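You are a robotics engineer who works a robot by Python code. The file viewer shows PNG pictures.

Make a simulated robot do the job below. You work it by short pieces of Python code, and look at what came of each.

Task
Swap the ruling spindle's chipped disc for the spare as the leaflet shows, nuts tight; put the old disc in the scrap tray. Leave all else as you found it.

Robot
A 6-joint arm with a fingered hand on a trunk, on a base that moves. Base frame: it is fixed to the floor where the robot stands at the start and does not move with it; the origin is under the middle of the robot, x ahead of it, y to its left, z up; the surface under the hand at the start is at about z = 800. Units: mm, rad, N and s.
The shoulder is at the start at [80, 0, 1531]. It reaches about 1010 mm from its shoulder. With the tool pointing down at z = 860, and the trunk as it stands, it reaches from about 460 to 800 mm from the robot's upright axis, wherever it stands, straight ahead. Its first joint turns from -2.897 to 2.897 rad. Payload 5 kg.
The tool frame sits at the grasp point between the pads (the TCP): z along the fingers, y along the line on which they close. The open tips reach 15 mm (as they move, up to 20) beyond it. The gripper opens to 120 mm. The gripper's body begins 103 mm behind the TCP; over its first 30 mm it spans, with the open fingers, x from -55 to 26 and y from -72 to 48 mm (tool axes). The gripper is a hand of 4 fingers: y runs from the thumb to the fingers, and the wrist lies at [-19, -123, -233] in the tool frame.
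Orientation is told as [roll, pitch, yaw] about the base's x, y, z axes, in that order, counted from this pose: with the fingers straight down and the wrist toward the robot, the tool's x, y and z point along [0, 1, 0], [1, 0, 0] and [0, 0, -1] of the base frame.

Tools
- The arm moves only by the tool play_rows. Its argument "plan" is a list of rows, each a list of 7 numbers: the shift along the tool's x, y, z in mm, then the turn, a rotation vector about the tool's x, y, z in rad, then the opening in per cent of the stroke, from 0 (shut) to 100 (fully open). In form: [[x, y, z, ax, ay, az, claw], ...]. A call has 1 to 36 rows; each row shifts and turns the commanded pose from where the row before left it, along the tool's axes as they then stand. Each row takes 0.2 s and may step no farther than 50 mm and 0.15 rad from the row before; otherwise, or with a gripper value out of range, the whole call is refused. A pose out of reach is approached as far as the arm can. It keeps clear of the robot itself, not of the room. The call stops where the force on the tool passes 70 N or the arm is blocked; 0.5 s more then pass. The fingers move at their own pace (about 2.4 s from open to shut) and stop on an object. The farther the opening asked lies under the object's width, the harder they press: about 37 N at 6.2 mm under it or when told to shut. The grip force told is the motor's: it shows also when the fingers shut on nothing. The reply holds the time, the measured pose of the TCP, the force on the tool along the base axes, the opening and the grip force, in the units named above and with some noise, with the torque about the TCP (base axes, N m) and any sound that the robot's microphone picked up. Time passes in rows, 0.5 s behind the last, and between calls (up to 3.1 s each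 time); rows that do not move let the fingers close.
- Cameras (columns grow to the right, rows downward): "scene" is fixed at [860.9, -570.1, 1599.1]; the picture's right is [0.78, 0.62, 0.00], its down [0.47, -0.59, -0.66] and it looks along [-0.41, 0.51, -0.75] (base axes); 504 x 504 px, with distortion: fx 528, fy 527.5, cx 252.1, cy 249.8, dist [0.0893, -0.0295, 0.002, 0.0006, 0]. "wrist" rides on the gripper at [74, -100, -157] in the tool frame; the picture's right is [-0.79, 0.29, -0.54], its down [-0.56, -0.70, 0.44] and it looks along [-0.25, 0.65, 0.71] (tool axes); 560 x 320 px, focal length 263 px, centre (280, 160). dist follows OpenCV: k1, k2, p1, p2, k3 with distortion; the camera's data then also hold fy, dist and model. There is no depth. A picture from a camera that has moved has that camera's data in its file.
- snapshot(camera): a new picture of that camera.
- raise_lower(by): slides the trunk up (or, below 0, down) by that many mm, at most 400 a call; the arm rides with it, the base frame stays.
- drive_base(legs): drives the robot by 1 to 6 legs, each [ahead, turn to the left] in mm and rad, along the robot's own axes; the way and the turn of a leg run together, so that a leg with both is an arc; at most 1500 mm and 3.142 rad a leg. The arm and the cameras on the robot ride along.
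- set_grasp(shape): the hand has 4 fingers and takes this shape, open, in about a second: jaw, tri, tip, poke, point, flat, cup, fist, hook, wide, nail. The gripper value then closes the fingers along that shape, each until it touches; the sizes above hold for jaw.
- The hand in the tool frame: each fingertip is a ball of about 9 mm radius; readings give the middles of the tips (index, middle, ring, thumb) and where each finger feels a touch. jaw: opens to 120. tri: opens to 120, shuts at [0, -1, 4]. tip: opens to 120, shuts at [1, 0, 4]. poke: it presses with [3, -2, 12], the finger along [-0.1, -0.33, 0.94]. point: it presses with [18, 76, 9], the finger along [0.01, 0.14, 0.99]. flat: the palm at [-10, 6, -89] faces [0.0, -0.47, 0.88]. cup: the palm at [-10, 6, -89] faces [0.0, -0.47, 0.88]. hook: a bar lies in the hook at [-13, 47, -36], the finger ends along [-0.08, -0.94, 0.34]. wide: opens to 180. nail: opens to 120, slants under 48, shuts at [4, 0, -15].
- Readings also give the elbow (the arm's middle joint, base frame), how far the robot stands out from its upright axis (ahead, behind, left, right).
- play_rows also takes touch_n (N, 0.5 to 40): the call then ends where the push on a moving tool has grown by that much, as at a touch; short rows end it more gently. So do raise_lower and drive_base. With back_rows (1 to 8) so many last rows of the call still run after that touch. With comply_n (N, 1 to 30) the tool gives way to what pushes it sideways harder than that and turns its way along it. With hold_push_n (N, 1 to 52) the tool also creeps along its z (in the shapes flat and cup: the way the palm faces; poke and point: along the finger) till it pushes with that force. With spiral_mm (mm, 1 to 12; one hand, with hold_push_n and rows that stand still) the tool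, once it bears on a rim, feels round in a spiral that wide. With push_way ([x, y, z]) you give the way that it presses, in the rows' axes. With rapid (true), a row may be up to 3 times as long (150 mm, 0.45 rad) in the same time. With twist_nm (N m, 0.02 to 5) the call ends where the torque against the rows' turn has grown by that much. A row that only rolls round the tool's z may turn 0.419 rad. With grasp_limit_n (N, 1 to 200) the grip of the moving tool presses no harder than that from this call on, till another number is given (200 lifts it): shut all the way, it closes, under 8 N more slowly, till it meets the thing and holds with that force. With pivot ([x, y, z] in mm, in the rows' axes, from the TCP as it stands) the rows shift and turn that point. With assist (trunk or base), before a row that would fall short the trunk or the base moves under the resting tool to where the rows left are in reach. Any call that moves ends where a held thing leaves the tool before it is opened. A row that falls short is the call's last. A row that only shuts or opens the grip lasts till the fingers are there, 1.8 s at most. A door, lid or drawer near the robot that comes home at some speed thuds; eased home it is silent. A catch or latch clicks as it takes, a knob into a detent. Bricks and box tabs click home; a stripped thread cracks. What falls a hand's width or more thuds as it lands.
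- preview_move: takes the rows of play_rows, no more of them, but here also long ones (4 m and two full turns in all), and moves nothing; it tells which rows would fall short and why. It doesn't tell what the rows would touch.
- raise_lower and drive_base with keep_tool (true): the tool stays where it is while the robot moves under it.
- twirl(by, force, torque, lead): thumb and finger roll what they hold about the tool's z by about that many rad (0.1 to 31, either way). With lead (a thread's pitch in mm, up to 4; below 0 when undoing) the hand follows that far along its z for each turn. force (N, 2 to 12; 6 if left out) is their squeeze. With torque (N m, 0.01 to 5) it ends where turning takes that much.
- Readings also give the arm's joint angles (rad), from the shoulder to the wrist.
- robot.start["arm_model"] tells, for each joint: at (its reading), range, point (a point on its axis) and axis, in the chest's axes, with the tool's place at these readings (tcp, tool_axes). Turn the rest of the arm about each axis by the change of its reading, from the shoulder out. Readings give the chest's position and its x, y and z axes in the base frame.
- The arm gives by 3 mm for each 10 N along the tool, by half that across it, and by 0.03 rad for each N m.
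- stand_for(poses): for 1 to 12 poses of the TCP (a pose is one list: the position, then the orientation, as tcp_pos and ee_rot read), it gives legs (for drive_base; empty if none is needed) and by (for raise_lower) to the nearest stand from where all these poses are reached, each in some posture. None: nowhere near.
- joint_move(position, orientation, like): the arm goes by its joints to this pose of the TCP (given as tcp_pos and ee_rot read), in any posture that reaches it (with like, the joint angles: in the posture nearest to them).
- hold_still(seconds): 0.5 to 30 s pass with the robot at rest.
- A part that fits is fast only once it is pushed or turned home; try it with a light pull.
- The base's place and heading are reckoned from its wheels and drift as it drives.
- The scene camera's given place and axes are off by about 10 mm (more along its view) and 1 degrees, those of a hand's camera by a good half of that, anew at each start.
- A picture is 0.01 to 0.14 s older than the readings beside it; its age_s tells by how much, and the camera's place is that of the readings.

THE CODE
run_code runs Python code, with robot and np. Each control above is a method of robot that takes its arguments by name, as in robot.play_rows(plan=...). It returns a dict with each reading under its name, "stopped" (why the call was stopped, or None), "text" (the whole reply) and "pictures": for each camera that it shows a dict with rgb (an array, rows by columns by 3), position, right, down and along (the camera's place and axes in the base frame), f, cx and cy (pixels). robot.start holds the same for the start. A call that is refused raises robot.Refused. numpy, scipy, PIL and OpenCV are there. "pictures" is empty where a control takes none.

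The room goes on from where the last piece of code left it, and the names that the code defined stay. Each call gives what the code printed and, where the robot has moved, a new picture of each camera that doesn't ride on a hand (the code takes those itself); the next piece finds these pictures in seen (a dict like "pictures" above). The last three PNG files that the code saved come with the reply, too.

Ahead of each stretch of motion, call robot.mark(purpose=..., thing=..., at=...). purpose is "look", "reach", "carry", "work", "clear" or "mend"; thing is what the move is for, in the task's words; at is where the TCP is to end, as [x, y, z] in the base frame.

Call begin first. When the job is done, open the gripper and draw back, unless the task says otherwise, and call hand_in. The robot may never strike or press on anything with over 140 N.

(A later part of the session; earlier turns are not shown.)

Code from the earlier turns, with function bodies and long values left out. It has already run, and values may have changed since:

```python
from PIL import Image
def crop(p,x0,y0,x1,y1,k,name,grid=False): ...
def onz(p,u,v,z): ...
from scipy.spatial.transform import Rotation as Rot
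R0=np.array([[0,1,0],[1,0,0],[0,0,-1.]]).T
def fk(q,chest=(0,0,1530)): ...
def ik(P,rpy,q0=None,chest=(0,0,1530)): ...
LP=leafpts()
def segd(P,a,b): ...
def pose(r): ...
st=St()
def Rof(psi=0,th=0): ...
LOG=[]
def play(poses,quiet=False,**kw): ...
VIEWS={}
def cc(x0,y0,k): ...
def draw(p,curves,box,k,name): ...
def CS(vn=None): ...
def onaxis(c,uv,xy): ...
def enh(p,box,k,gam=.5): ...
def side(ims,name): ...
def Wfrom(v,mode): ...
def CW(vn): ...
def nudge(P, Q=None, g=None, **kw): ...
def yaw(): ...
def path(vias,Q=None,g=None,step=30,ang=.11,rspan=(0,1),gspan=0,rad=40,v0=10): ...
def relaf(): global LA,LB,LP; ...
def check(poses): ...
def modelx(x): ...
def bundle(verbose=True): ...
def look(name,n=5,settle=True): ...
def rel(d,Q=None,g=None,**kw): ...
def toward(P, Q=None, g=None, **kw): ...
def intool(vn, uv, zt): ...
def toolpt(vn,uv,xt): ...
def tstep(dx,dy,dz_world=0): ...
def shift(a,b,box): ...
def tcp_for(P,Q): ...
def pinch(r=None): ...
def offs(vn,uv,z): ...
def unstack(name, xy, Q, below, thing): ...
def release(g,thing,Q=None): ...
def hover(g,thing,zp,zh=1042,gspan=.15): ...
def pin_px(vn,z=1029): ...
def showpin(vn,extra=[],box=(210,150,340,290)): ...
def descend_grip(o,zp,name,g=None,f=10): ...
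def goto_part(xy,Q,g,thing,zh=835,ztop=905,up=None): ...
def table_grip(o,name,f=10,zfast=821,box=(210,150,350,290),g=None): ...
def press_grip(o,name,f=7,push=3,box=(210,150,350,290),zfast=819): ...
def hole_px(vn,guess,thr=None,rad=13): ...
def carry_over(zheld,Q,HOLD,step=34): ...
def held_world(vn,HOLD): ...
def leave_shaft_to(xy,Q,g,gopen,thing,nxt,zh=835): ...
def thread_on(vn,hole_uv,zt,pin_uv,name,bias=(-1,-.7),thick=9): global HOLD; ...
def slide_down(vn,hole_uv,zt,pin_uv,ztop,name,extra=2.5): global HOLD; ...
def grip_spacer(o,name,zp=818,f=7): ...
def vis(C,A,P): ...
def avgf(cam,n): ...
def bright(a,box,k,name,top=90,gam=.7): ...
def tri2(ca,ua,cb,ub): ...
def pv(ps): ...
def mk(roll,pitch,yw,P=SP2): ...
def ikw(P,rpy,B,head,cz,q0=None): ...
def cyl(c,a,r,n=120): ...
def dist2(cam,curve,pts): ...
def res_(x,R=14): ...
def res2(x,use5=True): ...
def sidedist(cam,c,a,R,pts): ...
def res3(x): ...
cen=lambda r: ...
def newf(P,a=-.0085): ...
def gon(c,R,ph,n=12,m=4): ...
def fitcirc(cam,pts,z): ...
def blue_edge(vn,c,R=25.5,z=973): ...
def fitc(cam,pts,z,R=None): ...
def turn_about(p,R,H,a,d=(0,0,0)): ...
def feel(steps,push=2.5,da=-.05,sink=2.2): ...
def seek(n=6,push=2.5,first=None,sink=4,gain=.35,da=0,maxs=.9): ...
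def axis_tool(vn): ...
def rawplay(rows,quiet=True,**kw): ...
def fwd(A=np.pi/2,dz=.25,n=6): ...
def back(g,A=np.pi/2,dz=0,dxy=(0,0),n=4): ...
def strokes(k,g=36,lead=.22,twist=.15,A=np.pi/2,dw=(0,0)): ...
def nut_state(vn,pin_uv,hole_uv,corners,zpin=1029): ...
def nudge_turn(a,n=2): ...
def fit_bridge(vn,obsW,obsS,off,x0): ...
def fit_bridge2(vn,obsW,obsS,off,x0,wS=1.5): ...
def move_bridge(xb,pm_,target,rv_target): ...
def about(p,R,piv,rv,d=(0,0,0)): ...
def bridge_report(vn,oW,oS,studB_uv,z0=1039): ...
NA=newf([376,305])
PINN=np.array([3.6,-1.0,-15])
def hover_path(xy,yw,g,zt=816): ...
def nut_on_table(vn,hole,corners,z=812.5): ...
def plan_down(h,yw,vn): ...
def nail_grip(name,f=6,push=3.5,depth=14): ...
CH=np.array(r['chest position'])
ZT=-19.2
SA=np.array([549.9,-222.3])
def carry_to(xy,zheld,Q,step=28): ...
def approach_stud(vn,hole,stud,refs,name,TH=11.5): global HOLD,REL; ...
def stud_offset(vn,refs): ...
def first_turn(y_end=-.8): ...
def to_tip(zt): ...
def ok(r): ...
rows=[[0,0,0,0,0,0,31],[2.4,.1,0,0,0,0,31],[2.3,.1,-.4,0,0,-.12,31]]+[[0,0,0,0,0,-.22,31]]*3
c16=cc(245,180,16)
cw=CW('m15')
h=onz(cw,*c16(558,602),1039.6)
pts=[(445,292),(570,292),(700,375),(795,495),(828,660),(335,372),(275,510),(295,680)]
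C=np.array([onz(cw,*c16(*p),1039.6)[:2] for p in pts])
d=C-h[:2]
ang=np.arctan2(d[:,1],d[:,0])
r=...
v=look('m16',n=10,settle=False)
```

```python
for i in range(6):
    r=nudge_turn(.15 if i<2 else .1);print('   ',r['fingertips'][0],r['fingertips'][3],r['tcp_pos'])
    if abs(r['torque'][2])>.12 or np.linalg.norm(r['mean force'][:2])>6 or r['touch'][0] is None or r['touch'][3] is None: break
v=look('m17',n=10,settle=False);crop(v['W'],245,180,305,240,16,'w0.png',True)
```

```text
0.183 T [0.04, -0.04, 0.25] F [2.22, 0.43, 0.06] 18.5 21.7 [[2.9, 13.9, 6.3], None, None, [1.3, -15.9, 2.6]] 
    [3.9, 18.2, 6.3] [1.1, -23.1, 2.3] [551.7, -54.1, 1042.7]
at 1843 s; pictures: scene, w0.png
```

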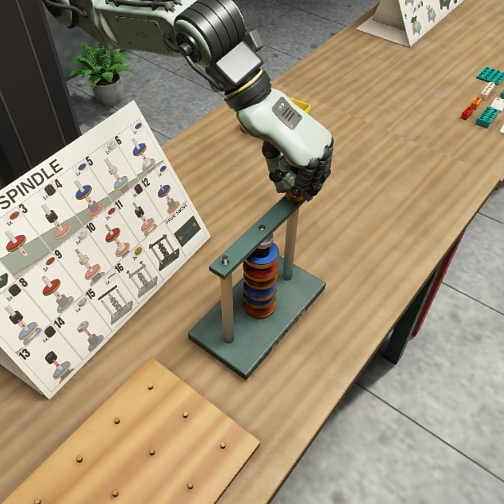

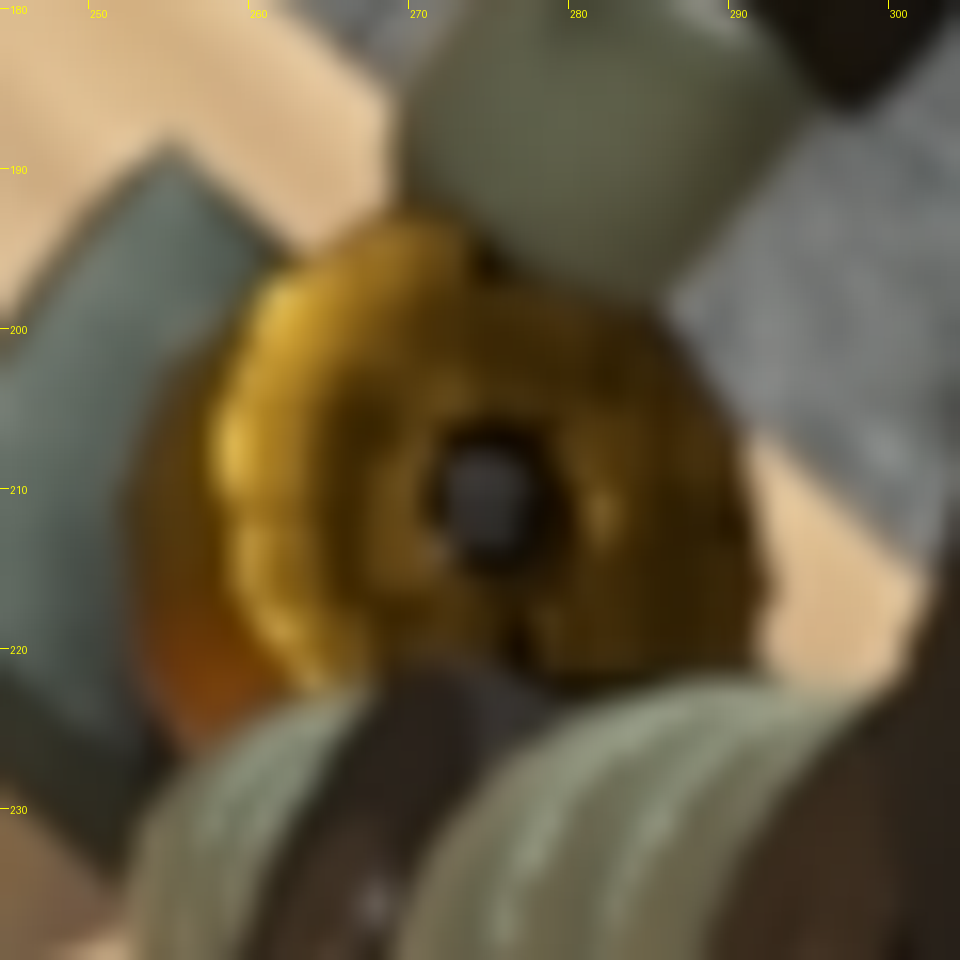

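```python
cw=CW('m17');h=onz(cw,*c16(505,500),1039.6)
pts=[(410,207),(275,275),(212,445),(228,580),(745,425),(775,600),(665,315)]
C=np.array([onz(cw,*c16(*p),1039.6)[:2] for p in pts]);d=C-h[:2]
ang=np.arctan2(d[:,1],d[:,0]);print(h,np.linalg.norm(d,axis=1),ang%(np.pi/6),np.angle(np.exp(12j*ang).mean())/12)
print(len(LOG))
for r in LOG[:70]:
    print(r['t'],r['tcp_pos'],r['ee_rot'][2],r['torque'][2],r['gripper_force'],r.get('shape'),(r['stopped'] or '')[:60],[l for l in r['text'].split('\n') if 'roll' in l or 'heard' in l][:2])
```

```text
[ 550.45  -52.79 1039.6 ] [14.19 14.61 14.9  15.26 14.73 14.81 14.12] [0.39 0.47 0.05 0.45 0.46 0.41 0.38] -0.08306965370417517
254
11.9 [545.3, -34.3, 1085.5] -0.005 0.0 0.1 tip  []
14.3 [550.9, -45.8, 1060.3] 0.004 0.01 0.1 tip  []
15.5 [549.5, -46.2, 1037.7] 0.004 0.01 0.0 tip  []
17.4 [549.7, -46.4, 1038.1] 0.004 0.01 8.3 tip  []
82.2 [549.5, -48.8, 1041.0] -0.205 -0.01 0.0 tip  []
155.1 [547.8, -45.0, 1042.1] 0.845 0.02 0.1 tip  []
303.3 [441.1, 301.1, 851.0] 0.304 -0.01 7.9 tip  []
306.5 [441.0, 300.9, 815.5] 0.304 0.01 8.1 tip stopped in row 14: the force on the tool changed by as much  []
308.3 [440.8, 301.9, 815.7] 0.304 -0.04 0.1 tip  []
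309.3 [440.1, 300.4, 862.9] 0.304 0.0 0.1 tip  []
314.0 [548.7, -215.9, 1054.9] -0.201 -0.01 0.0 tip  []
315.5 [550.3, -215.3, 1041.6] -0.201 0.04 0.1 tip  []
388.1 [549.1, -217.4, 1042.8] 0.313 -0.02 0.0 tip  []
533.7 [548.8, -217.0, 1043.8] 0.484 0.03 0.1 tip  []
634.2 [376.6, 304.9, 827.2] 0.307 -0.01 11.7 tip  []
636.5 [376.0, 304.8, 816.0] 0.297 0.0 12.1 tip stopped in row 9: the force on the tool changed by as much a []
638.2 [376.0, 304.7, 816.0] 0.297 -0.04 0.0 tip  []
640.4 [420.6, 230.5, 999.4] 0.153 0.0 0.1 tip  []
645.0 [549.8, -131.0, 1056.2] 0.003 -0.02 0.1 tri  []
646.5 [550.2, -132.2, 1026.9] 0.003 -0.04 0.1 tri  []
648.0 [550.1, -131.9, 1027.0] 0.003 -0.02 15.4 tri  []
650.9 [549.3, -133.8, 1052.0] 0.003 -0.02 15.3 tri  []
655.5 [500.3, 123.1, 826.6] 0.003 -0.02 14.8 tri  []
657.5 [499.5, 125.1, 814.7] 0.003 0.02 14.6 tri stopped in row 8: the force on the tool changed by as much a []
659.6 [499.8, 125.4, 815.6] 0.003 0.0 0.1 tri  []
661.6 [500.2, 123.7, 1000.7] 0.003 0.02 0.1 tri  []
665.6 [552.5, -132.4, 1045.3] -0.197 -0.01 0.1 tip  []
668.0 [550.1, -134.0, 1007.4] -0.197 0.02 0.0 tip  []
669.7 [550.0, -133.9, 1007.6] -0.193 0.0 5.0 tip  []
670.9 [551.5, -132.3, 1007.7] -0.193 0.02 9.2 tip  []
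1037.3 [549.9, -134.0, 1011.8] 0.2 -0.03 0.1 tip  []
1040.4 [550.4, -134.7, 1009.9] 0.2 -0.04 9.9 tip  []
1041.8 [550.3, -134.6, 1010.1] 0.2 -0.05 10.2 tip stopped in row 4: the force on the tool changed by as much a []
1042.6 [550.7, -134.0, 1009.6] 0.2 -0.03 10.2 tip  []
1097.0 [548.3, -133.3, 1011.9] 0.136 0.03 2.5 tip  []
1122.8 [548.4, -133.2, 1046.0] 0.481 0.05 9.9 tip  []
1127.4 [392.7, 369.6, 830.4] 0.451 -0.01 9.7 tip  []
1129.7 [393.7, 368.4, 815.1] 0.451 0.0 10.1 tip stopped in row 9: the force on the tool changed by as much a []
1131.3 [393.3, 369.5, 815.7] 0.451 0.0 0.1 tip  []
1136.4 [550.0, -130.9, 1046.1] -1.569 -0.02 0.1 tip  []
1138.2 [548.2, -131.0, 989.9] -1.568 0.0 0.0 tip  []
1139.9 [547.2, -133.1, 991.4] -1.571 0.0 8.3 tip  []
1143.4 [548.6, -131.8, 1050.1] -1.566 0.0 8.5 tip  []
1147.4 [320.6, 200.7, 829.1] -1.298 0.0 7.9 tip  []
1149.5 [319.5, 200.6, 820.3] -1.299 -0.02 7.7 tip stopped in row 8: the force on the tool changed by as much a []
1151.0 [319.7, 200.6, 820.0] -1.299 0.02 0.0 tip  []
1155.1 [550.3, -133.3, 1044.3] -1.566 0.01 0.1 tip  []
1157.1 [546.7, -134.8, 974.1] -1.566 -0.01 0.1 tip  []
1158.8 [546.6, -134.6, 973.7] -1.566 -0.04 9.6 tip  []
1162.6 [546.1, -134.1, 1043.5] -1.566 0.0 9.6 tip  []
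1166.7 [419.4, 219.9, 825.5] -1.1 0.01 10.3 tip  []
1168.5 [419.0, 220.6, 816.6] -1.099 0.0 9.3 tip stopped in row 7: the force on the tool changed by as much a []
1170.2 [418.6, 219.8, 815.7] -1.099 -0.04 0.0 tip  []
1174.1 [548.4, -133.6, 1044.6] -1.565 0.02 0.0 tip  []
1176.4 [547.2, -131.6, 958.0] -1.565 -0.02 0.1 tip  []
1178.1 [547.6, -133.0, 957.0] -1.565 -0.01 8.2 tip  []
1182.8 [550.0, -132.1, 1052.1] -1.565 0.0 8.1 tip  []
1186.5 [319.9, 128.4, 829.3] -1.303 -0.03 7.7 tip  []
1188.6 [319.8, 126.6, 817.0] -1.304 0.02 7.9 tip stopped in row 8: the force on the tool changed by as much a []
1190.5 [319.9, 126.6, 816.7] -1.304 0.04 0.1 tip  []
1194.2 [547.4, -131.7, 1045.6] -1.566 0.03 0.0 tip  []
1196.7 [548.9, -133.2, 940.9] -1.566 -0.02 0.1 tip  []
1198.2 [548.6, -133.2, 940.6] -1.566 -0.01 10.2 tip  []
1203.3 [548.2, -133.1, 1043.1] -1.566 0.02 9.8 tip  []
1206.9 [420.8, 135.7, 825.3] -1.197 0.0 10.1 tip  []
1208.8 [419.2, 133.9, 815.5] -1.197 0.02 10.1 tip stopped in row 7: the force on the tool changed by as much a []
1210.5 [419.2, 133.5, 815.5] -1.197 0.02 0.1 tip  []
1214.2 [550.0, -132.1, 1046.0] -1.566 -0.02 0.1 tip  []
1216.6 [546.6, -133.3, 940.5] -1.566 0.0 0.0 tip  []
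1218.2 [547.1, -133.2, 930.6] -1.566 0.01 0.2 tip  []
at 1843 s; pictures: none, as the robot has not moved
```

```python
r=nudge_turn(.07);print('   ',r['fingertips'][0],r['fingertips'][3],r['tcp_pos'])
v=look('m18',n=14,settle=False);crop(v['W'],245,180,305,240,16,'w0.png',True)
```

```text
0.119 T [0.01, -0.05, 0.32] F [1.84, -1.12, 0.36] 18.5 22.0 [[2.6, 12.9, 5.4], None, None, [2.0, -15.9, 2.9]] 
    [3.9, 18.2, 6.3] [0.7, -22.3, 2.7] [551.4, -53.6, 1042.6]
at 1844 s; pictures: scene, w0.png
```

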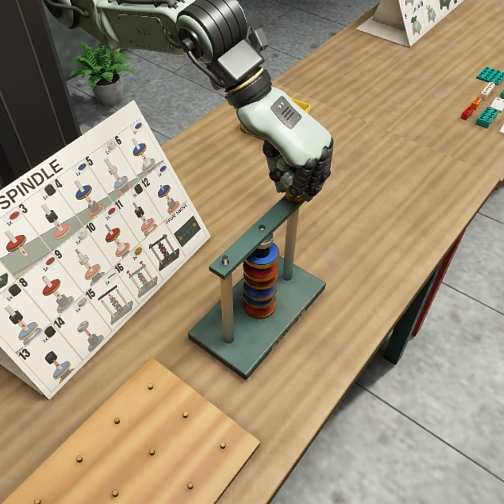

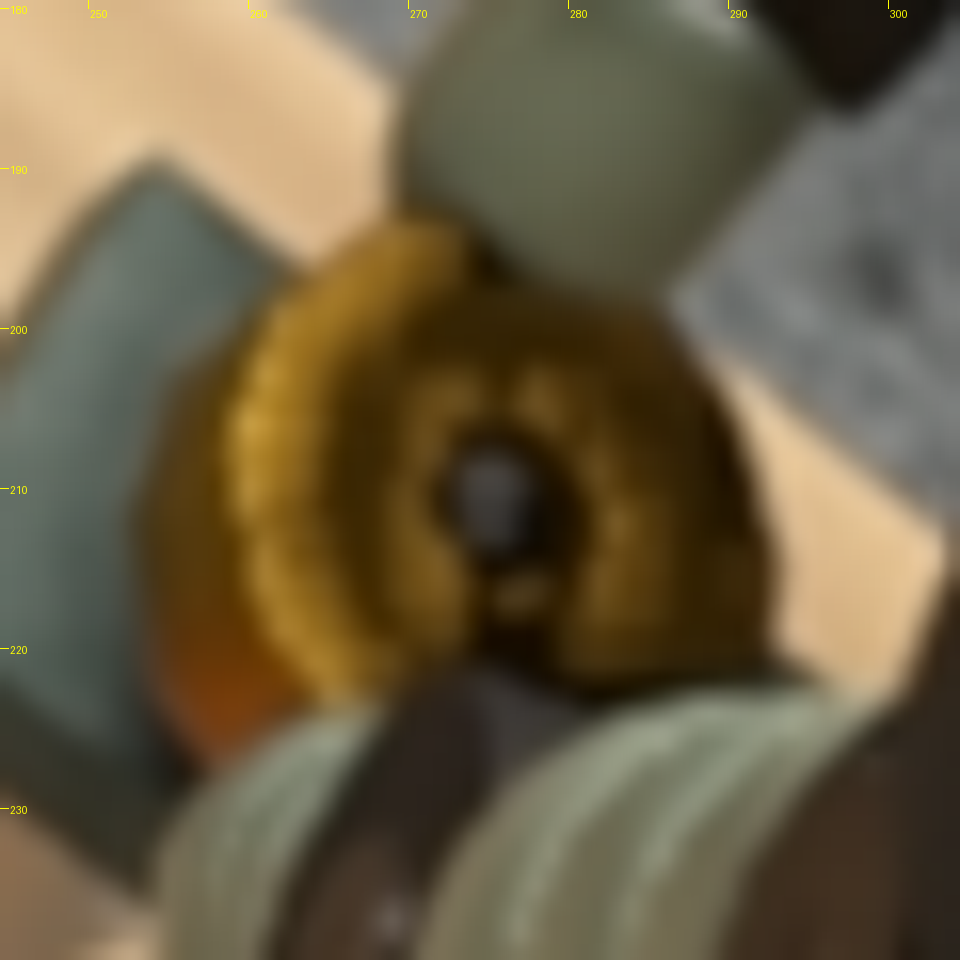

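```python
import cv2
def rect(vn,hole_uv,z=1039.6,S=22,k=14):
    cw=CW(vn);h=onz(cw,*hole_uv,z)
    n=int(2*S*k);xs=(np.arange(n)-n/2)/k
    X,Y=np.meshgrid(xs,xs) # cols: -y, rows: -x
    P=np.stack([h[0]-Y,h[1]-X,np.full_like(X,z)],-1).reshape(-1,3)
    d=P-np.array(cw['position']);u=cw['cx']+cw['f']*(d@np.array(cw['right']))/(d@np.array(cw['along']));w=cw['cy']+cw['f']*(d@np.array(cw['down']))/(d@np.array(cw['along']))
    im=cv2.remap(VIEWS[vn]['W']['rgb'],u.reshape(n,n).astype(np.float32),w.reshape(n,n).astype(np.float32),cv2.INTER_CUBIC)
    return ((im/255.)**.6*255).astype(np.uint8)
try:
    ims=[rect('m15',c16(558,602)),rect('m17',c16(505,500)),rect('m18',c16(508,502))]
    for im in ims:
        n=im.shape[0]
        for a in np.arange(12)*np.pi/6:
            p=lambda r:(int(n/2-r*14*np.sin(a)),int(n/2-r*14*np.cos(a)))
            cv2.line(im,p(16.5),p(19),(255,0,0),1)
    Image.fromarray(np.hstack(ims)).save('w0.png')
except Exception as e: print(e,CW('m15').keys())
```

```text
at 1844 s; pictures: w0.png
```

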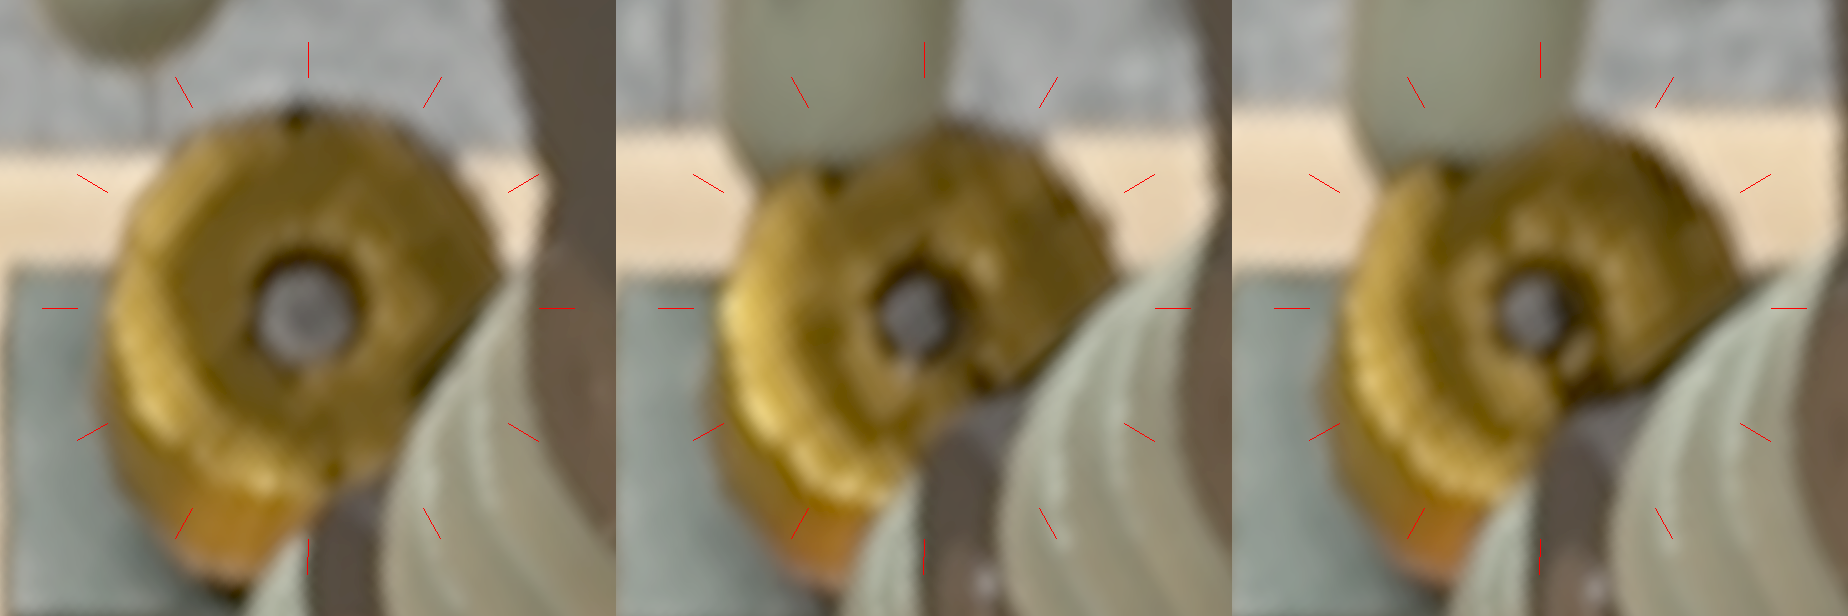

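```python
for r in LOG[150:]:
    if r['gripper_force']>15 and r.get('shape')=='tip': print(r['t'],r['tcp_pos'],r['ee_rot'][2],r['torque'][2],r['gripper_force'],r['fingertips'][0],r['fingertips'][3],r['touch'][0],r['touch'][3])
```

```text
1663.8 [550.2, -137.6, 1007.4] 0.197 -0.05 21.9 [0.4, 22.6, 5.6] [0.9, -23.7, 3.6] [2.5, 17.4, 3.3] [0.0, -18.5, 3.1]
1664.7 [548.6, -138.1, 1006.2] 0.103 0.07 21.8 [1.1, 22.4, 3.8] [-1.2, -24.0, 3.7] [0.7, 17.0, 4.1] [-2.2, -18.2, 3.0]
1665.6 [549.1, -138.5, 1006.4] 0.005 0.15 22.2 [3.2, 22.3, 3.9] [-1.9, -24.9, 3.0] [1.6, 15.9, 3.9] [-1.7, -18.3, 2.4]
1666.5 [549.6, -138.5, 1006.8] -0.088 0.23 22.6 [3.2, 22.3, 3.9] [-2.7, -23.8, 3.3] [1.8, 16.1, 3.9] [-1.8, -17.8, 3.4]
1667.4 [549.5, -138.5, 1007.1] -0.184 0.37 21.8 [3.6, 22.1, 5.2] [-1.7, -25.1, 2.5] [3.0, 17.2, 5.2] [-1.3, -17.9, 2.9]
1842.0 [552.1, -52.6, 1042.1] 0.323 0.03 22.2 [13.0, 16.0, 5.7] [-5.9, -21.2, 2.9] [10.4, 11.4, 5.6] [-3.6, -15.4, 2.0]
1843.2 [551.7, -54.1, 1042.7] 0.183 0.25 21.7 [3.9, 18.2, 6.3] [1.1, -23.1, 2.3] [2.9, 13.9, 6.3] [1.3, -15.9, 2.6]
1844.1 [551.4, -53.6, 1042.6] 0.119 0.32 22.0 [3.9, 18.2, 6.3] [0.7, -22.3, 2.7] [2.6, 12.9, 5.4] [2.0, -15.9, 2.9]
at 1844 s; pictures: none, as the robot has not moved
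```

```python
release(33,'bridge nut')
v=look('m19',n=10,settle=False);crop(v['W'],245,180,305,240,16,'w1.png',True)
play(rel([0,0,22],step=11),quiet=True)
r=robot.set_grasp(shape='nail');st.r=r;st.g=100
print(st.p,NA,PINN)
ps,T,Q=hover_path(NA[:2]+np.array([2.,0]),.45,33)
print(T);okp=check(ps)
if okp:
    robot.mark(purpose='reach',thing='second bridge nut',at=list(map(float,T-[0,0,20])))
    play(ps)
    v=look('o1',n=12);crop(v['W'],220,150,340,280,8,'w0.png',True)
```

```text
[ 547.68  -58.41 1064.  ] [378.57 299.87] [  3.6  -1.  -15. ]
[383.04 297.07 816.  ]
17 rows; leaflet clearance 148 ik 0.0 every row is in reach
stop: None | tcp [384.7, 302.3, 818.2] [0.003, -0.007, 0.452] F [-0.1, 0.9, -0.2] T [-0.01, -0.01, 0.0] w 39.5 gf 0.1 tips [2.5, 29.4, -15.3] [1.8, -29.6, -16.7] chest [-224.6, 2.5, 1540.0]
   > joints allow a turn about the tool's z of: [1.222, -1.047]
   meas-cmd [1.66 5.23 2.2 ] [ 5.75 -4.99  2.01]
at 1853 s; pictures: scene, w1.png, w0.png
```

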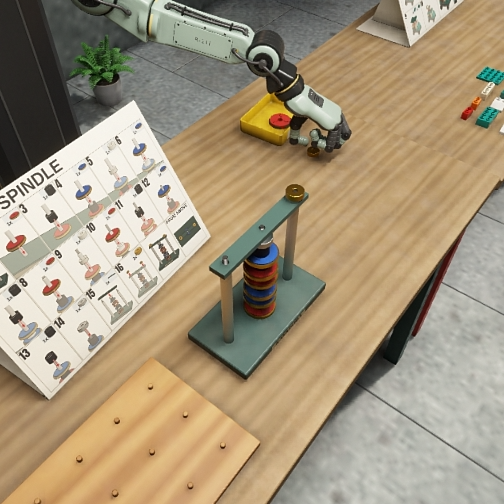

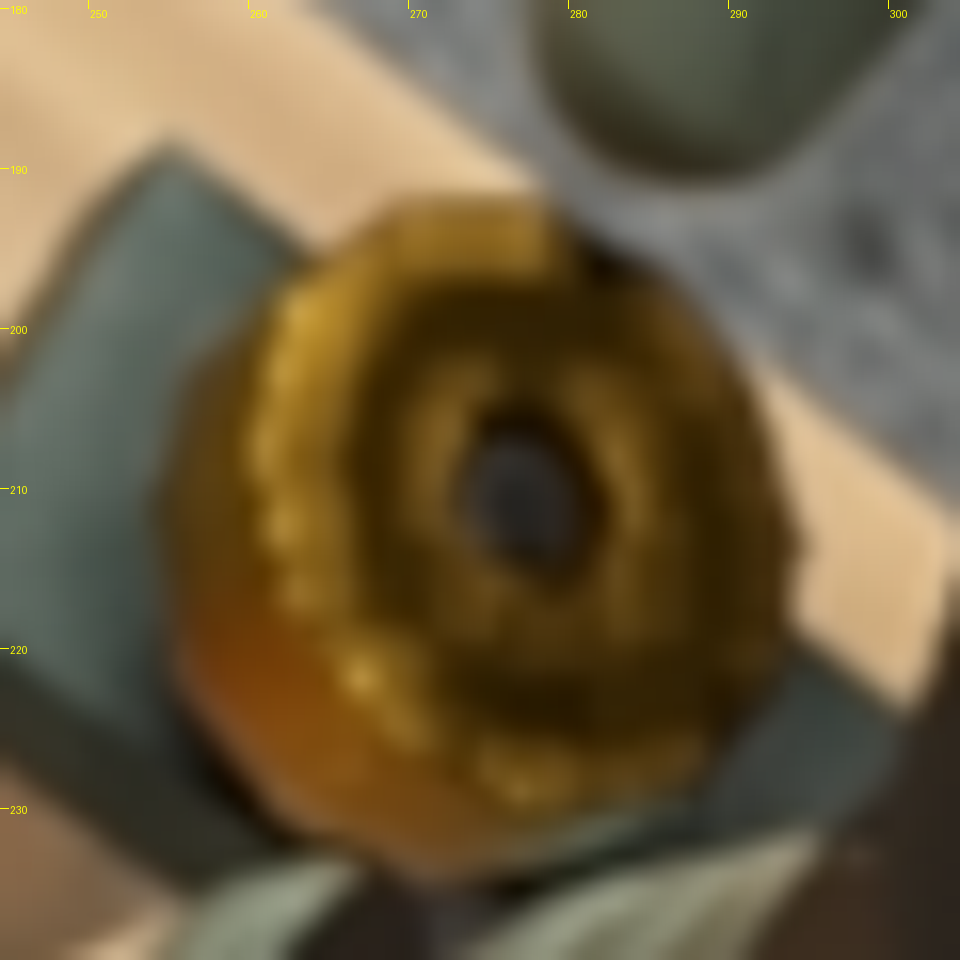

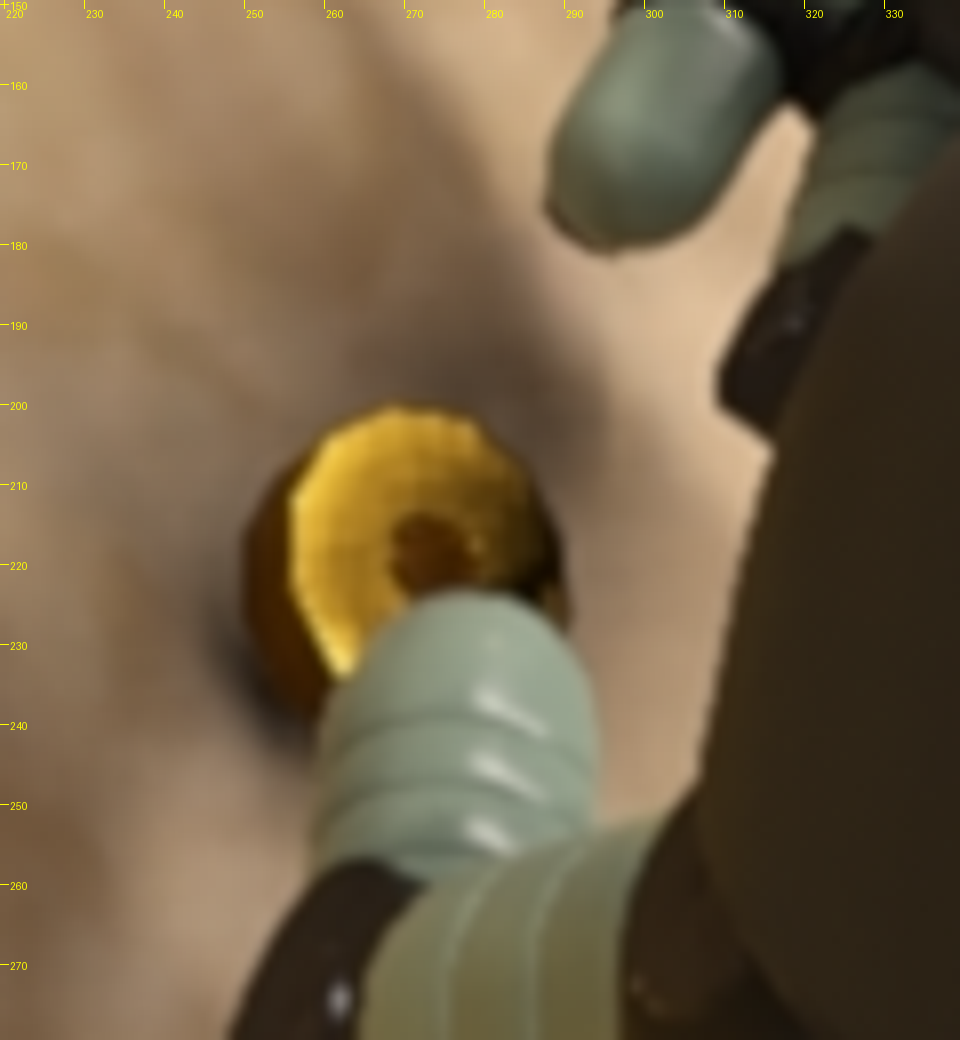

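```python
q8=cc(220,150,8)
st.p,st.R=pose(st.r)
h,ph=nut_on_table('o1',q8(433,556),[q8(*p) for p in [(392,405),(470,420),(325,440),(290,505),(293,585),(335,672),(565,545),(525,475)]])
print(h,ph,'flat normals',ph+np.pi/12,ph+np.pi/12+np.pi/6)
crop(VIEWS['o1']['W'],245,195,295,245,20,'w0.png',True)
```

```text
hole [380.05 299.3  812.5 ] ring [379.68 298.82  14.74] corner phase 0.07570936440207221 [0.08 0.02 0.13 0.11 0.07 0.1  0.05 0.04]
[379.87 299.06 812.5 ] 0.07570936440207221 flat normals 0.3375087522012216 0.8611075277995204
at 1853 s; pictures: w0.png
```

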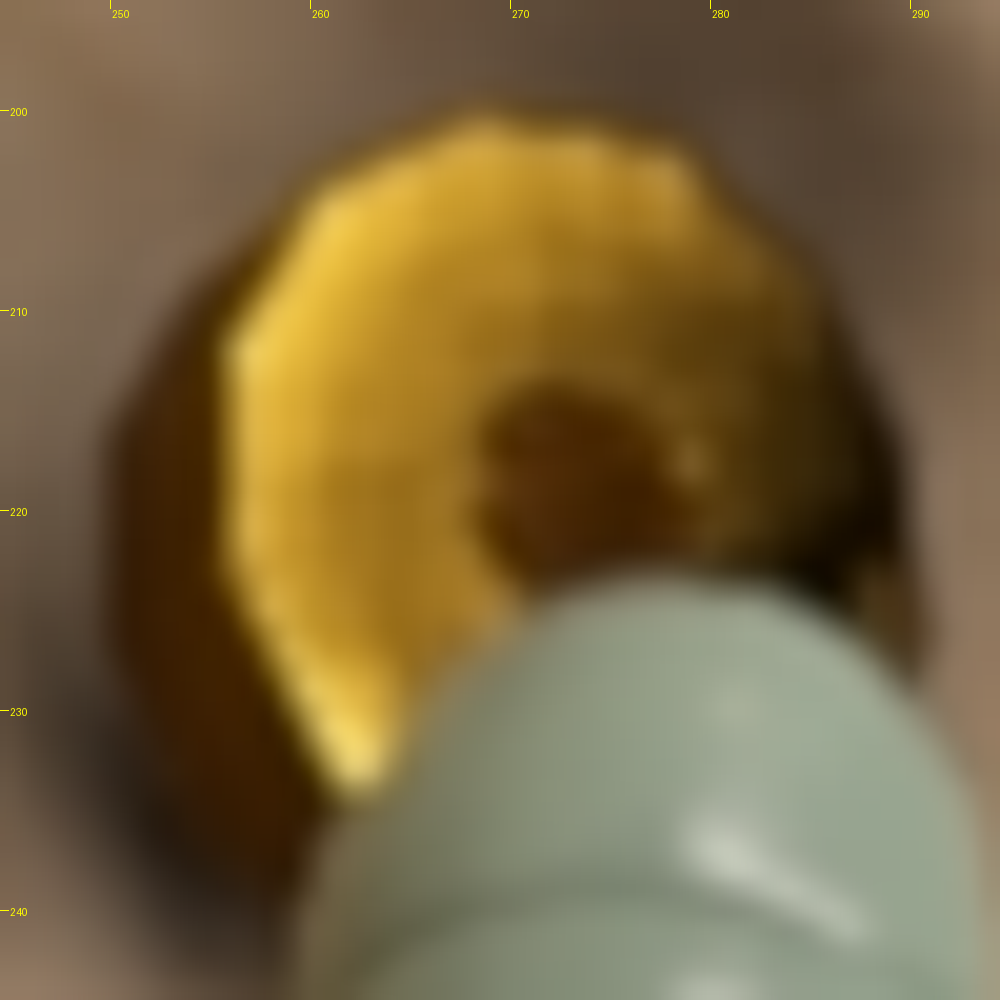

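```python
T,Q=plan_down(h,.34,'o1');T[2]=802;print(T)
ps=path([[T[0],T[1],811],T],Q,33,step=8,rspan=(0,.6),rad=4,v0=5)
play(ps)
v=look('o2',n=8,settle=False);crop(v['W'],240,150,340,260,8,'w2.png',True)
print(held_world('o2',PINN))
```

```text
[382.11 296.04 802.  ]
stop: None | tcp [381.2, 296.7, 802.8] [0.001, -0.006, 0.347] F [0.5, -0.1, 0.2] T [0.02, 0.01, 0.01] w 39.5 gf 0.2 tips [2.5, 29.4, -15.3] [1.8, -29.6, -16.7] chest [-224.3, 2.7, 1540.0]
   > joints allow a turn about the tool's z of: [1.047, -1.047]
   meas-cmd [-0.91  0.66  0.8 ] [-0.34  0.94  7.  ]
[378.96 299.7  817.8 ]
at 1854 s; pictures: scene, w2.png
```

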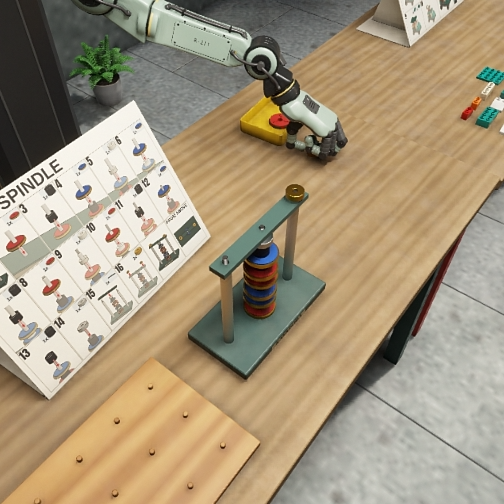

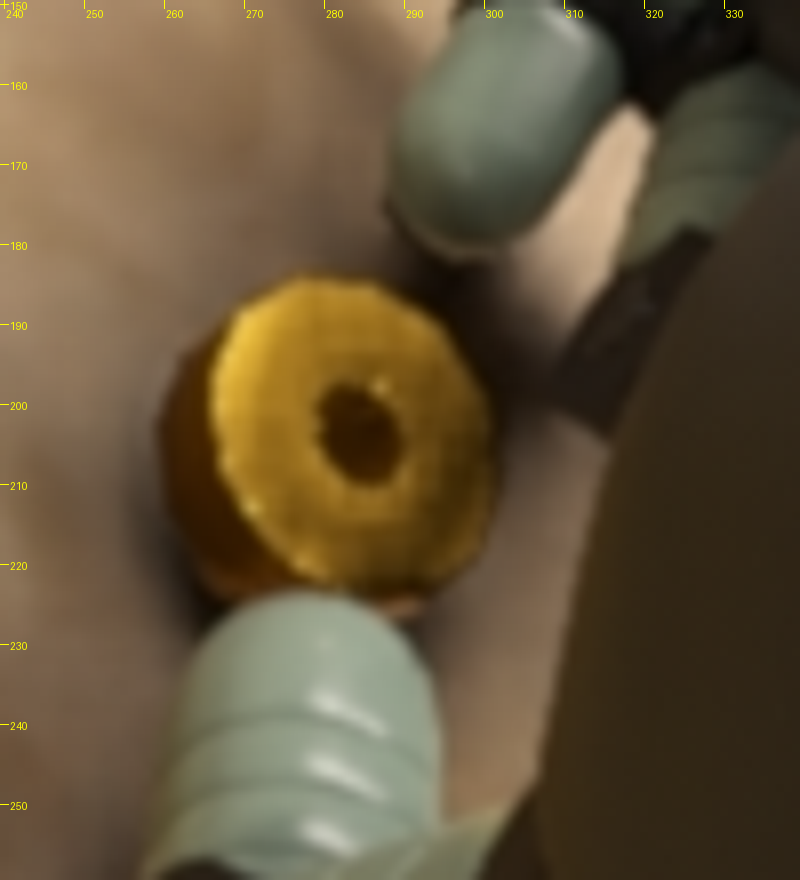

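```python
r8=cc(240,150,8)
hw=onz(CW('o2'),*r8(360,433),812.5);p_,R_=pose(VIEWS['o2']['r']);d=R_.T@(hw-p_);print(hw,d)
e=np.r_[d[:2]-PINN[:2],0];print(e)
if np.linalg.norm(e)<2.2:
    nail_grip('o3')
```

```text
[379.66 299.12 812.5 ] [ 2.81 -0.57 -9.7 ]
[-0.79  0.43  0.  ]
stop: stopped in row 7: the force on the tool changed by as much as was asked; the commanded pose now lies on the row's line, as far along as the tool got | tcp [380.5, 296.1, 795.2] [0.001, -0.006, 0.347] F [0.1, -1.4, 0.4] T [-0.04, -0.02, 0.0] w 39.7 gf 0.1 tips [2.5, 29.4, -15.3] [1.8, -29.6, -16.7] chest [-224.5, 2.7, 1540.0]
   > joints allow a turn about the tool's z of: [0.873, -1.047]
   > stopped in row 7: the force on the tool changed by as much as was asked; the commanded pose now lies on the row's line, as far along as the tool got
   meas-cmd [0. 0. 0.] [0. 0. 0.]
stop: None | tcp [381.3, 295.7, 794.3] [0.002, -0.007, 0.347] F [-0.1, -0.2, 3.8] T [0.07, -0.01, -0.02] w 22.9 gf 6.3 tips [4.8, 19.6, -15.3] [2.5, -23.4, -16.0] chest [-224.9, 2.5, 1540.0]
   > mean force: [0.22, 0.25, 2.46]
   > touch: [[4.7, 13.6, -13.2], -, -, [2.7, -14.7, -16.2]]
   > joints allow a turn about the tool's z of: [0.873, -1.047]
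   meas-cmd [0. 0. 0.] [0. 0. 0.]
[[4.8, 19.6, -15.3], [-12.8, -3.8, -69.4], [-32.7, -6.2, -75.9], [2.5, -23.4, -16.0]]
at 1858 s; pictures: scene, w0.png, w1.png
```

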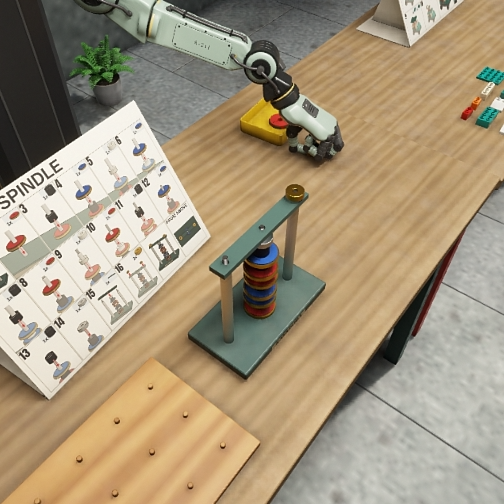

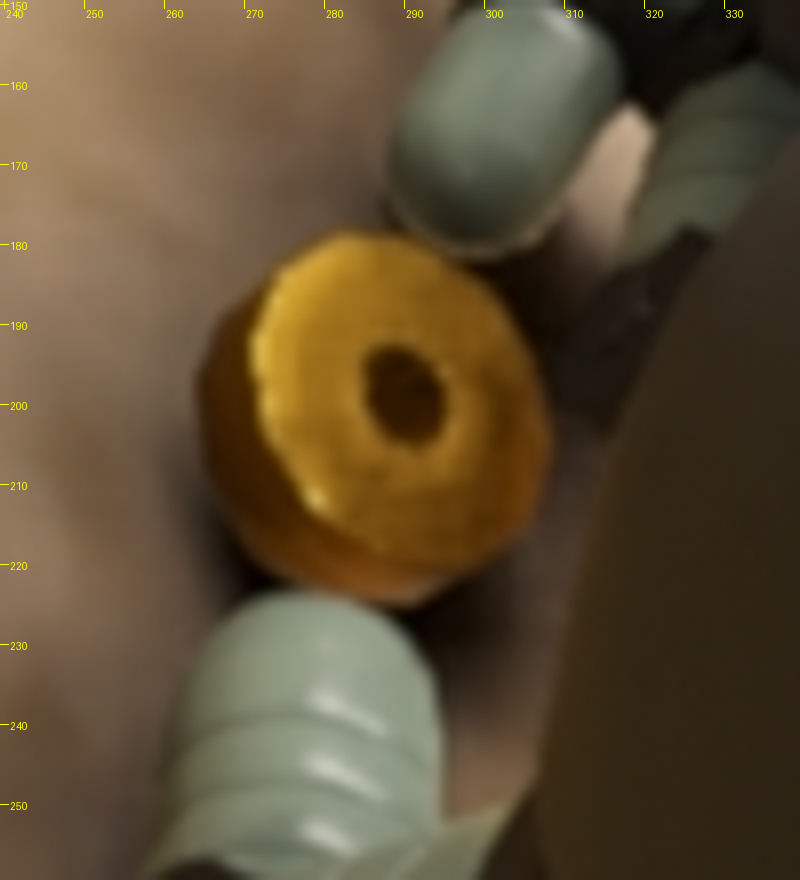

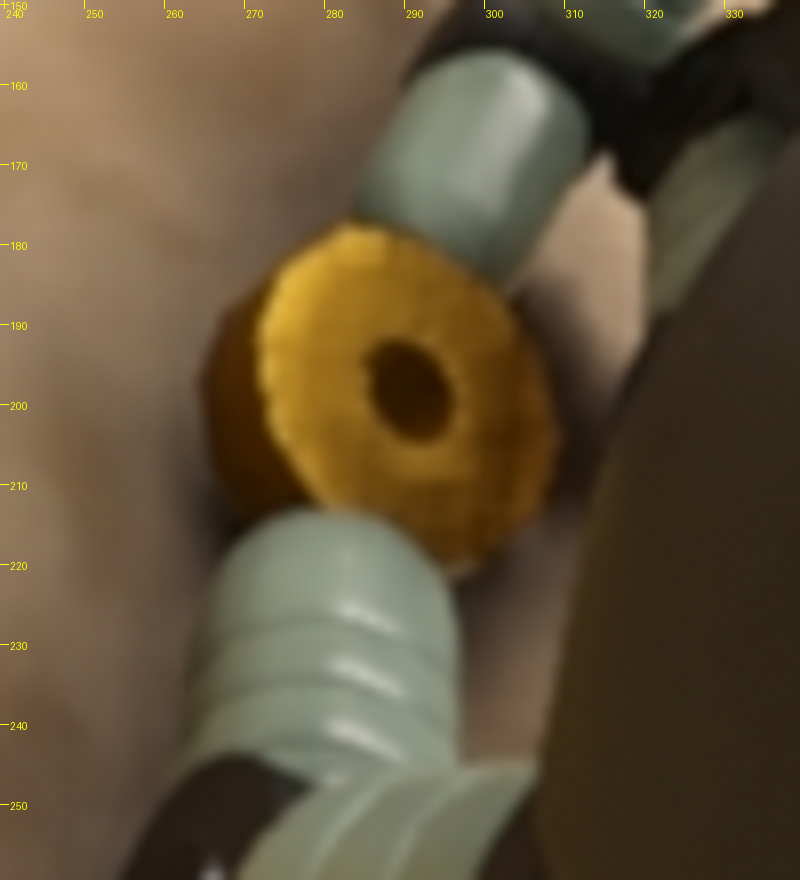

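```python
robot.mark(purpose='carry',thing='second bridge nut',at=[552,-225,1030])
play(rel([0,0,16],step=8))
v=look('o4',n=8,settle=False);crop(v['W'],240,150,340,260,8,'w0.png',True)
print(SA,ZT)
HOLD=intool('o4',r8(410,390),ZT);print(HOLD)
for yw in (.4,.2,0):
    Q=Rof(yw,0);T=np.array([*SA[:2],1090])-Q@HOLD
    ps=path([[st.p[0],st.p[1],950],[(st.p[0]+T[0])/2-10,(st.p[1]+T[1])/2+20,T[2]+8],T],Q,0,step=28,rspan=(.2,.9),rad=[60,90],v0=6)
    print(yw,T);check(ps)
    # clearance at working height over the yaw range
for yw in (.8,.6,.4,.2,0,-.4,-.8,-1.):
  for z in (1025,1042):
    q=np.array(st.r['joint angles'])
    for P,Qq,g in ps[::3]+[(np.array([550,-222,z]),Rof(a,0),0) for a in np.linspace(0,yw,4)]:
        q,e=ik(P,Rot.from_matrix(Qq@R0.T).as_euler('xyz'),q,CH)
    pts=fk(q,CH)[2];print(yw,z,round(e,1),round(min(segd(LP,pts[i],pts[i+1]) for i in (3,4,5))),np.round(q,2))
```

```text
stop: None | tcp [380.9, 295.5, 807.6] [0.002, -0.004, 0.347] F [-0.1, -0.1, -0.1] T [0.01, 0.01, 0.05] w 22.8 gf 6.3 tips [4.4, 20.1, -14.5] [2.5, -23.4, -16.0] chest [-224.3, 2.8, 1540.0]
   > touch: [[3.7, 13.6, -14.9], -, -, [3.1, -14.9, -15.7]]
   > joints allow a turn about the tool's z of: [1.047, -1.047]
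   meas-cmd [-1.21 -0.54 -2.7 ] [-0.07  3.16  7.01]
[ 549.9 -222.3] -19.2
[  4.1   -0.77 -19.2 ]
0.4 [ 552.21 -225.78 1070.8 ]
28 rows; leaflet clearance 142 ik 0.0 every row is in reach
0.2 [ 551.47 -226.17 1070.8 ]
28 rows; leaflet clearance 143 ik 0.0 every row is in reach
0 [ 550.67 -226.4  1070.8 ]
28 rows; leaflet clearance 143 ik 0.0 every row is in reach
0.8 1025 5.9 255 [ 0.48  1.1   0.    0.21  0.67 -1.17 -1.51]
0.8 1042 1.1 267 [ 0.48  1.12  0.    0.21  0.67 -1.2  -1.49]
0.6 1025 0.0 206 [ 0.48  0.9  -0.    0.61  0.6  -1.23 -1.2 ]
0.6 1042 0.0 208 [ 0.48  0.89 -0.    0.69  0.58 -1.28 -1.16]
0.4 1025 0.0 179 [ 0.46  0.79  0.    0.83  0.51 -1.21 -0.94]
0.4 1042 0.0 184 [ 0.46  0.79  0.    0.88  0.5  -1.26 -0.92]
0.2 1025 0.0 163 [ 0.44  0.72  0.    0.97  0.4  -1.17 -0.7 ]
0.2 1042 0.0 169 [ 0.44  0.72  0.    1.02  0.39 -1.22 -0.68]
0 1025 0.0 153 [ 0.41  0.66 -0.    1.07  0.26 -1.14 -0.44]
0 1042 0.0 160 [ 0.41  0.67 -0.    1.11  0.26 -1.18 -0.43]
-0.4 1025 0.0 144 [ 0.33  0.61  0.    1.16 -0.05 -1.13  0.08]
-0.4 1042 0.0 151 [ 0.33  0.62  0.    1.2  -0.05 -1.17  0.07]
-0.8 1025 0.0 149 [ 0.25  0.64  0.    1.12 -0.34 -1.2   0.58]
-0.8 1042 0.0 155 [ 0.25  0.64 -0.    1.16 -0.34 -1.25  0.57]
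-1.0 1025 0.0 158 [ 0.21  0.68 -0.    1.04 -0.46 -1.26  0.82]
-1.0 1042 0.0 164 [ 0.21  0.68  0.    1.09 -0.46 -1.31  0.8 ]
at 1859 s; pictures: scene, w0.png
```

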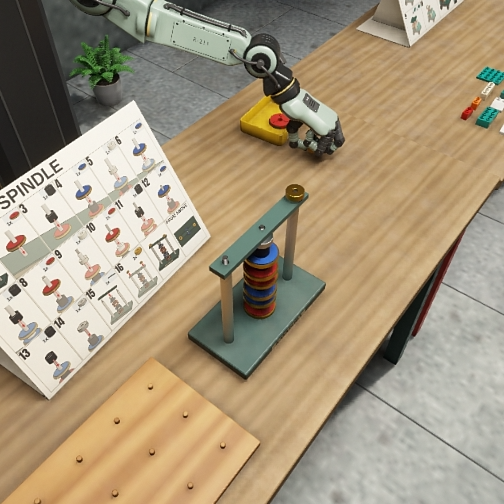

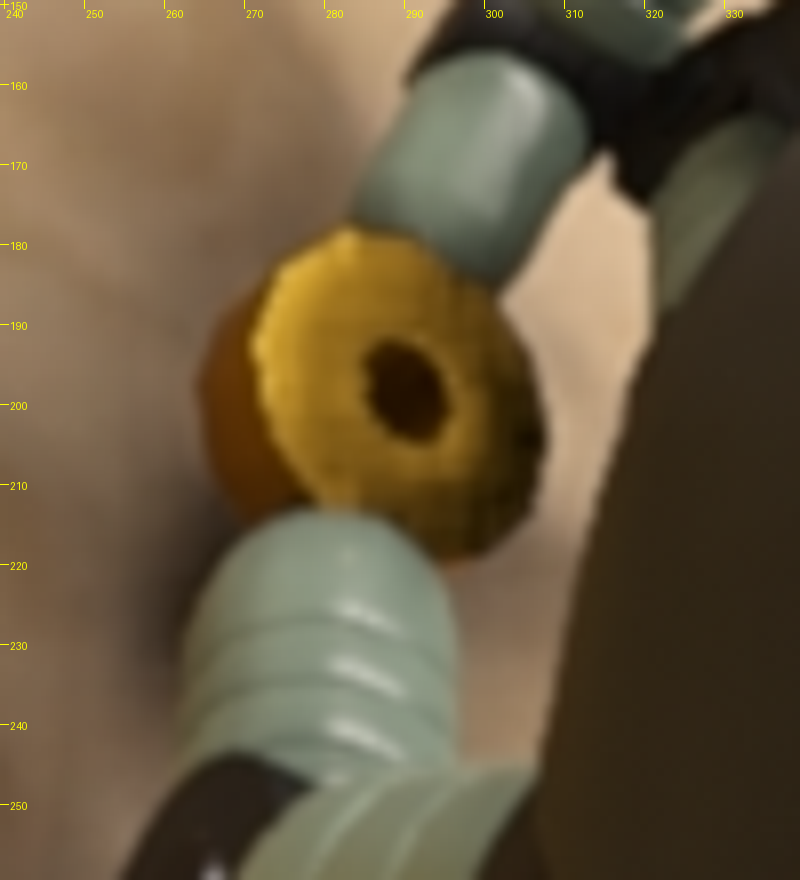

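```python
carry_to(SA[:2],1090,Rof(.2,0))
v=look('o5',n=12);crop(v['W'],200,150,340,290,7,'w0.png',True)
```

```text
28 rows; leaflet clearance 143 ik 0.0 every row is in reach
stop: stopped in row 10: the held thing left the tool; the commanded pose is now the measured one | tcp [401.5, 231.6, 982.7] [0.003, -0.005, 0.325] F [-0.9, 0.3, -0.4] T [-0.05, -0.01, 0.0] w 13.2 gf 6.2 tips [4.9, 12.1, -15.9] [3.3, -17.6, -18.0] chest [-224.6, 5.5, 1538.4]
   > joints allow a turn about the tool's z of: [2.269, -2.094]
   > heard: thud
   > stopped in row 10: the held thing left the tool; the commanded pose is now the measured one
   meas-cmd [0. 0. 0.] [0. 0. 0.]
at 1862 s; pictures: scene, w0.png
```

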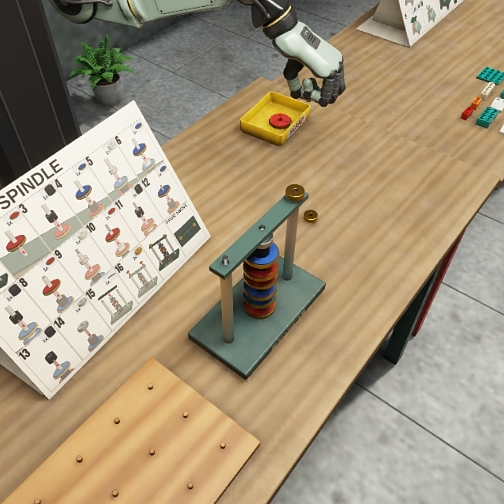

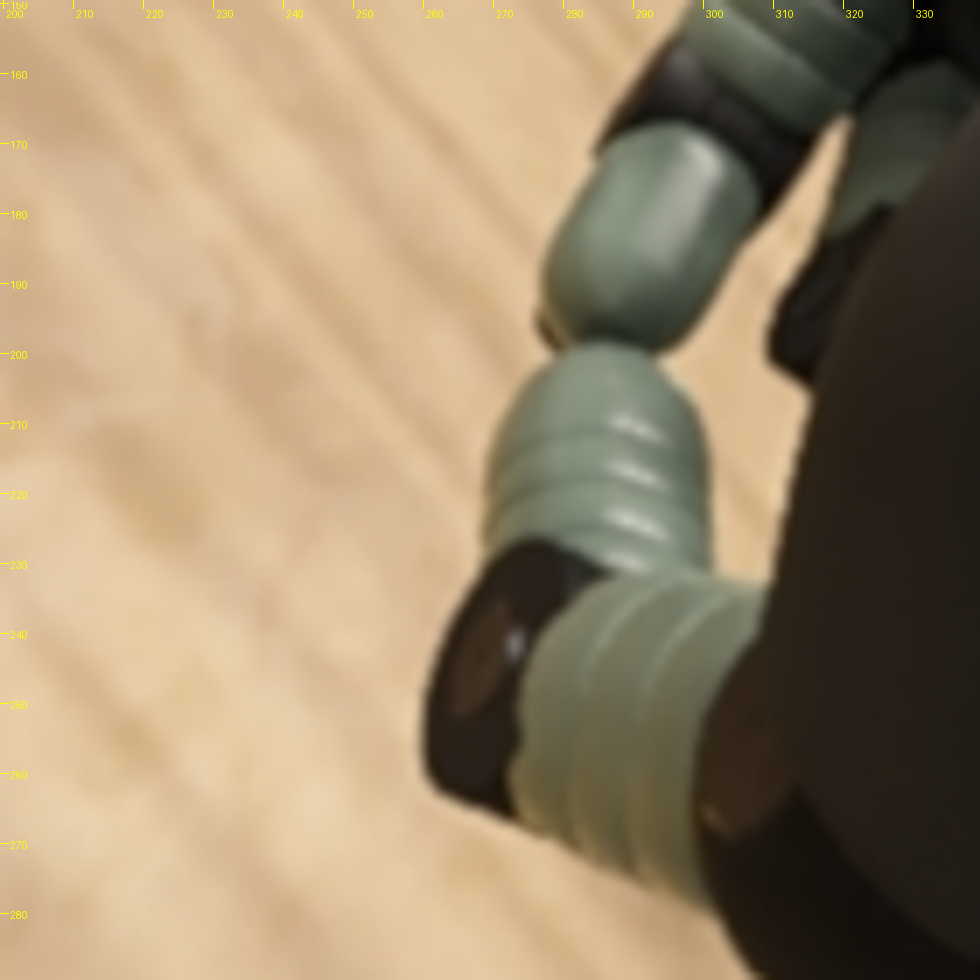

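```python
v=look('o6',n=10,settle=False)
crop(v['S'],280,175,340,240,14,'w0.png',True)
Image.fromarray(v['W']['rgb']).resize((1120,640),Image.BICUBIC).save('w1.png')
d=np.abs(v['S']['rgb'].astype(float)-VIEWS['o4']['S']['rgb']).max(2);Image.fromarray(np.clip(d*4,0,255).astype(np.uint8)).resize((1008,1008)).save('w2.png')
print(onz(CS('o6'),310,216,812))
```

```text
[490.22 120.9  812.  ]
at 1862 s; pictures: w0.png, w1.png, w2.png
```

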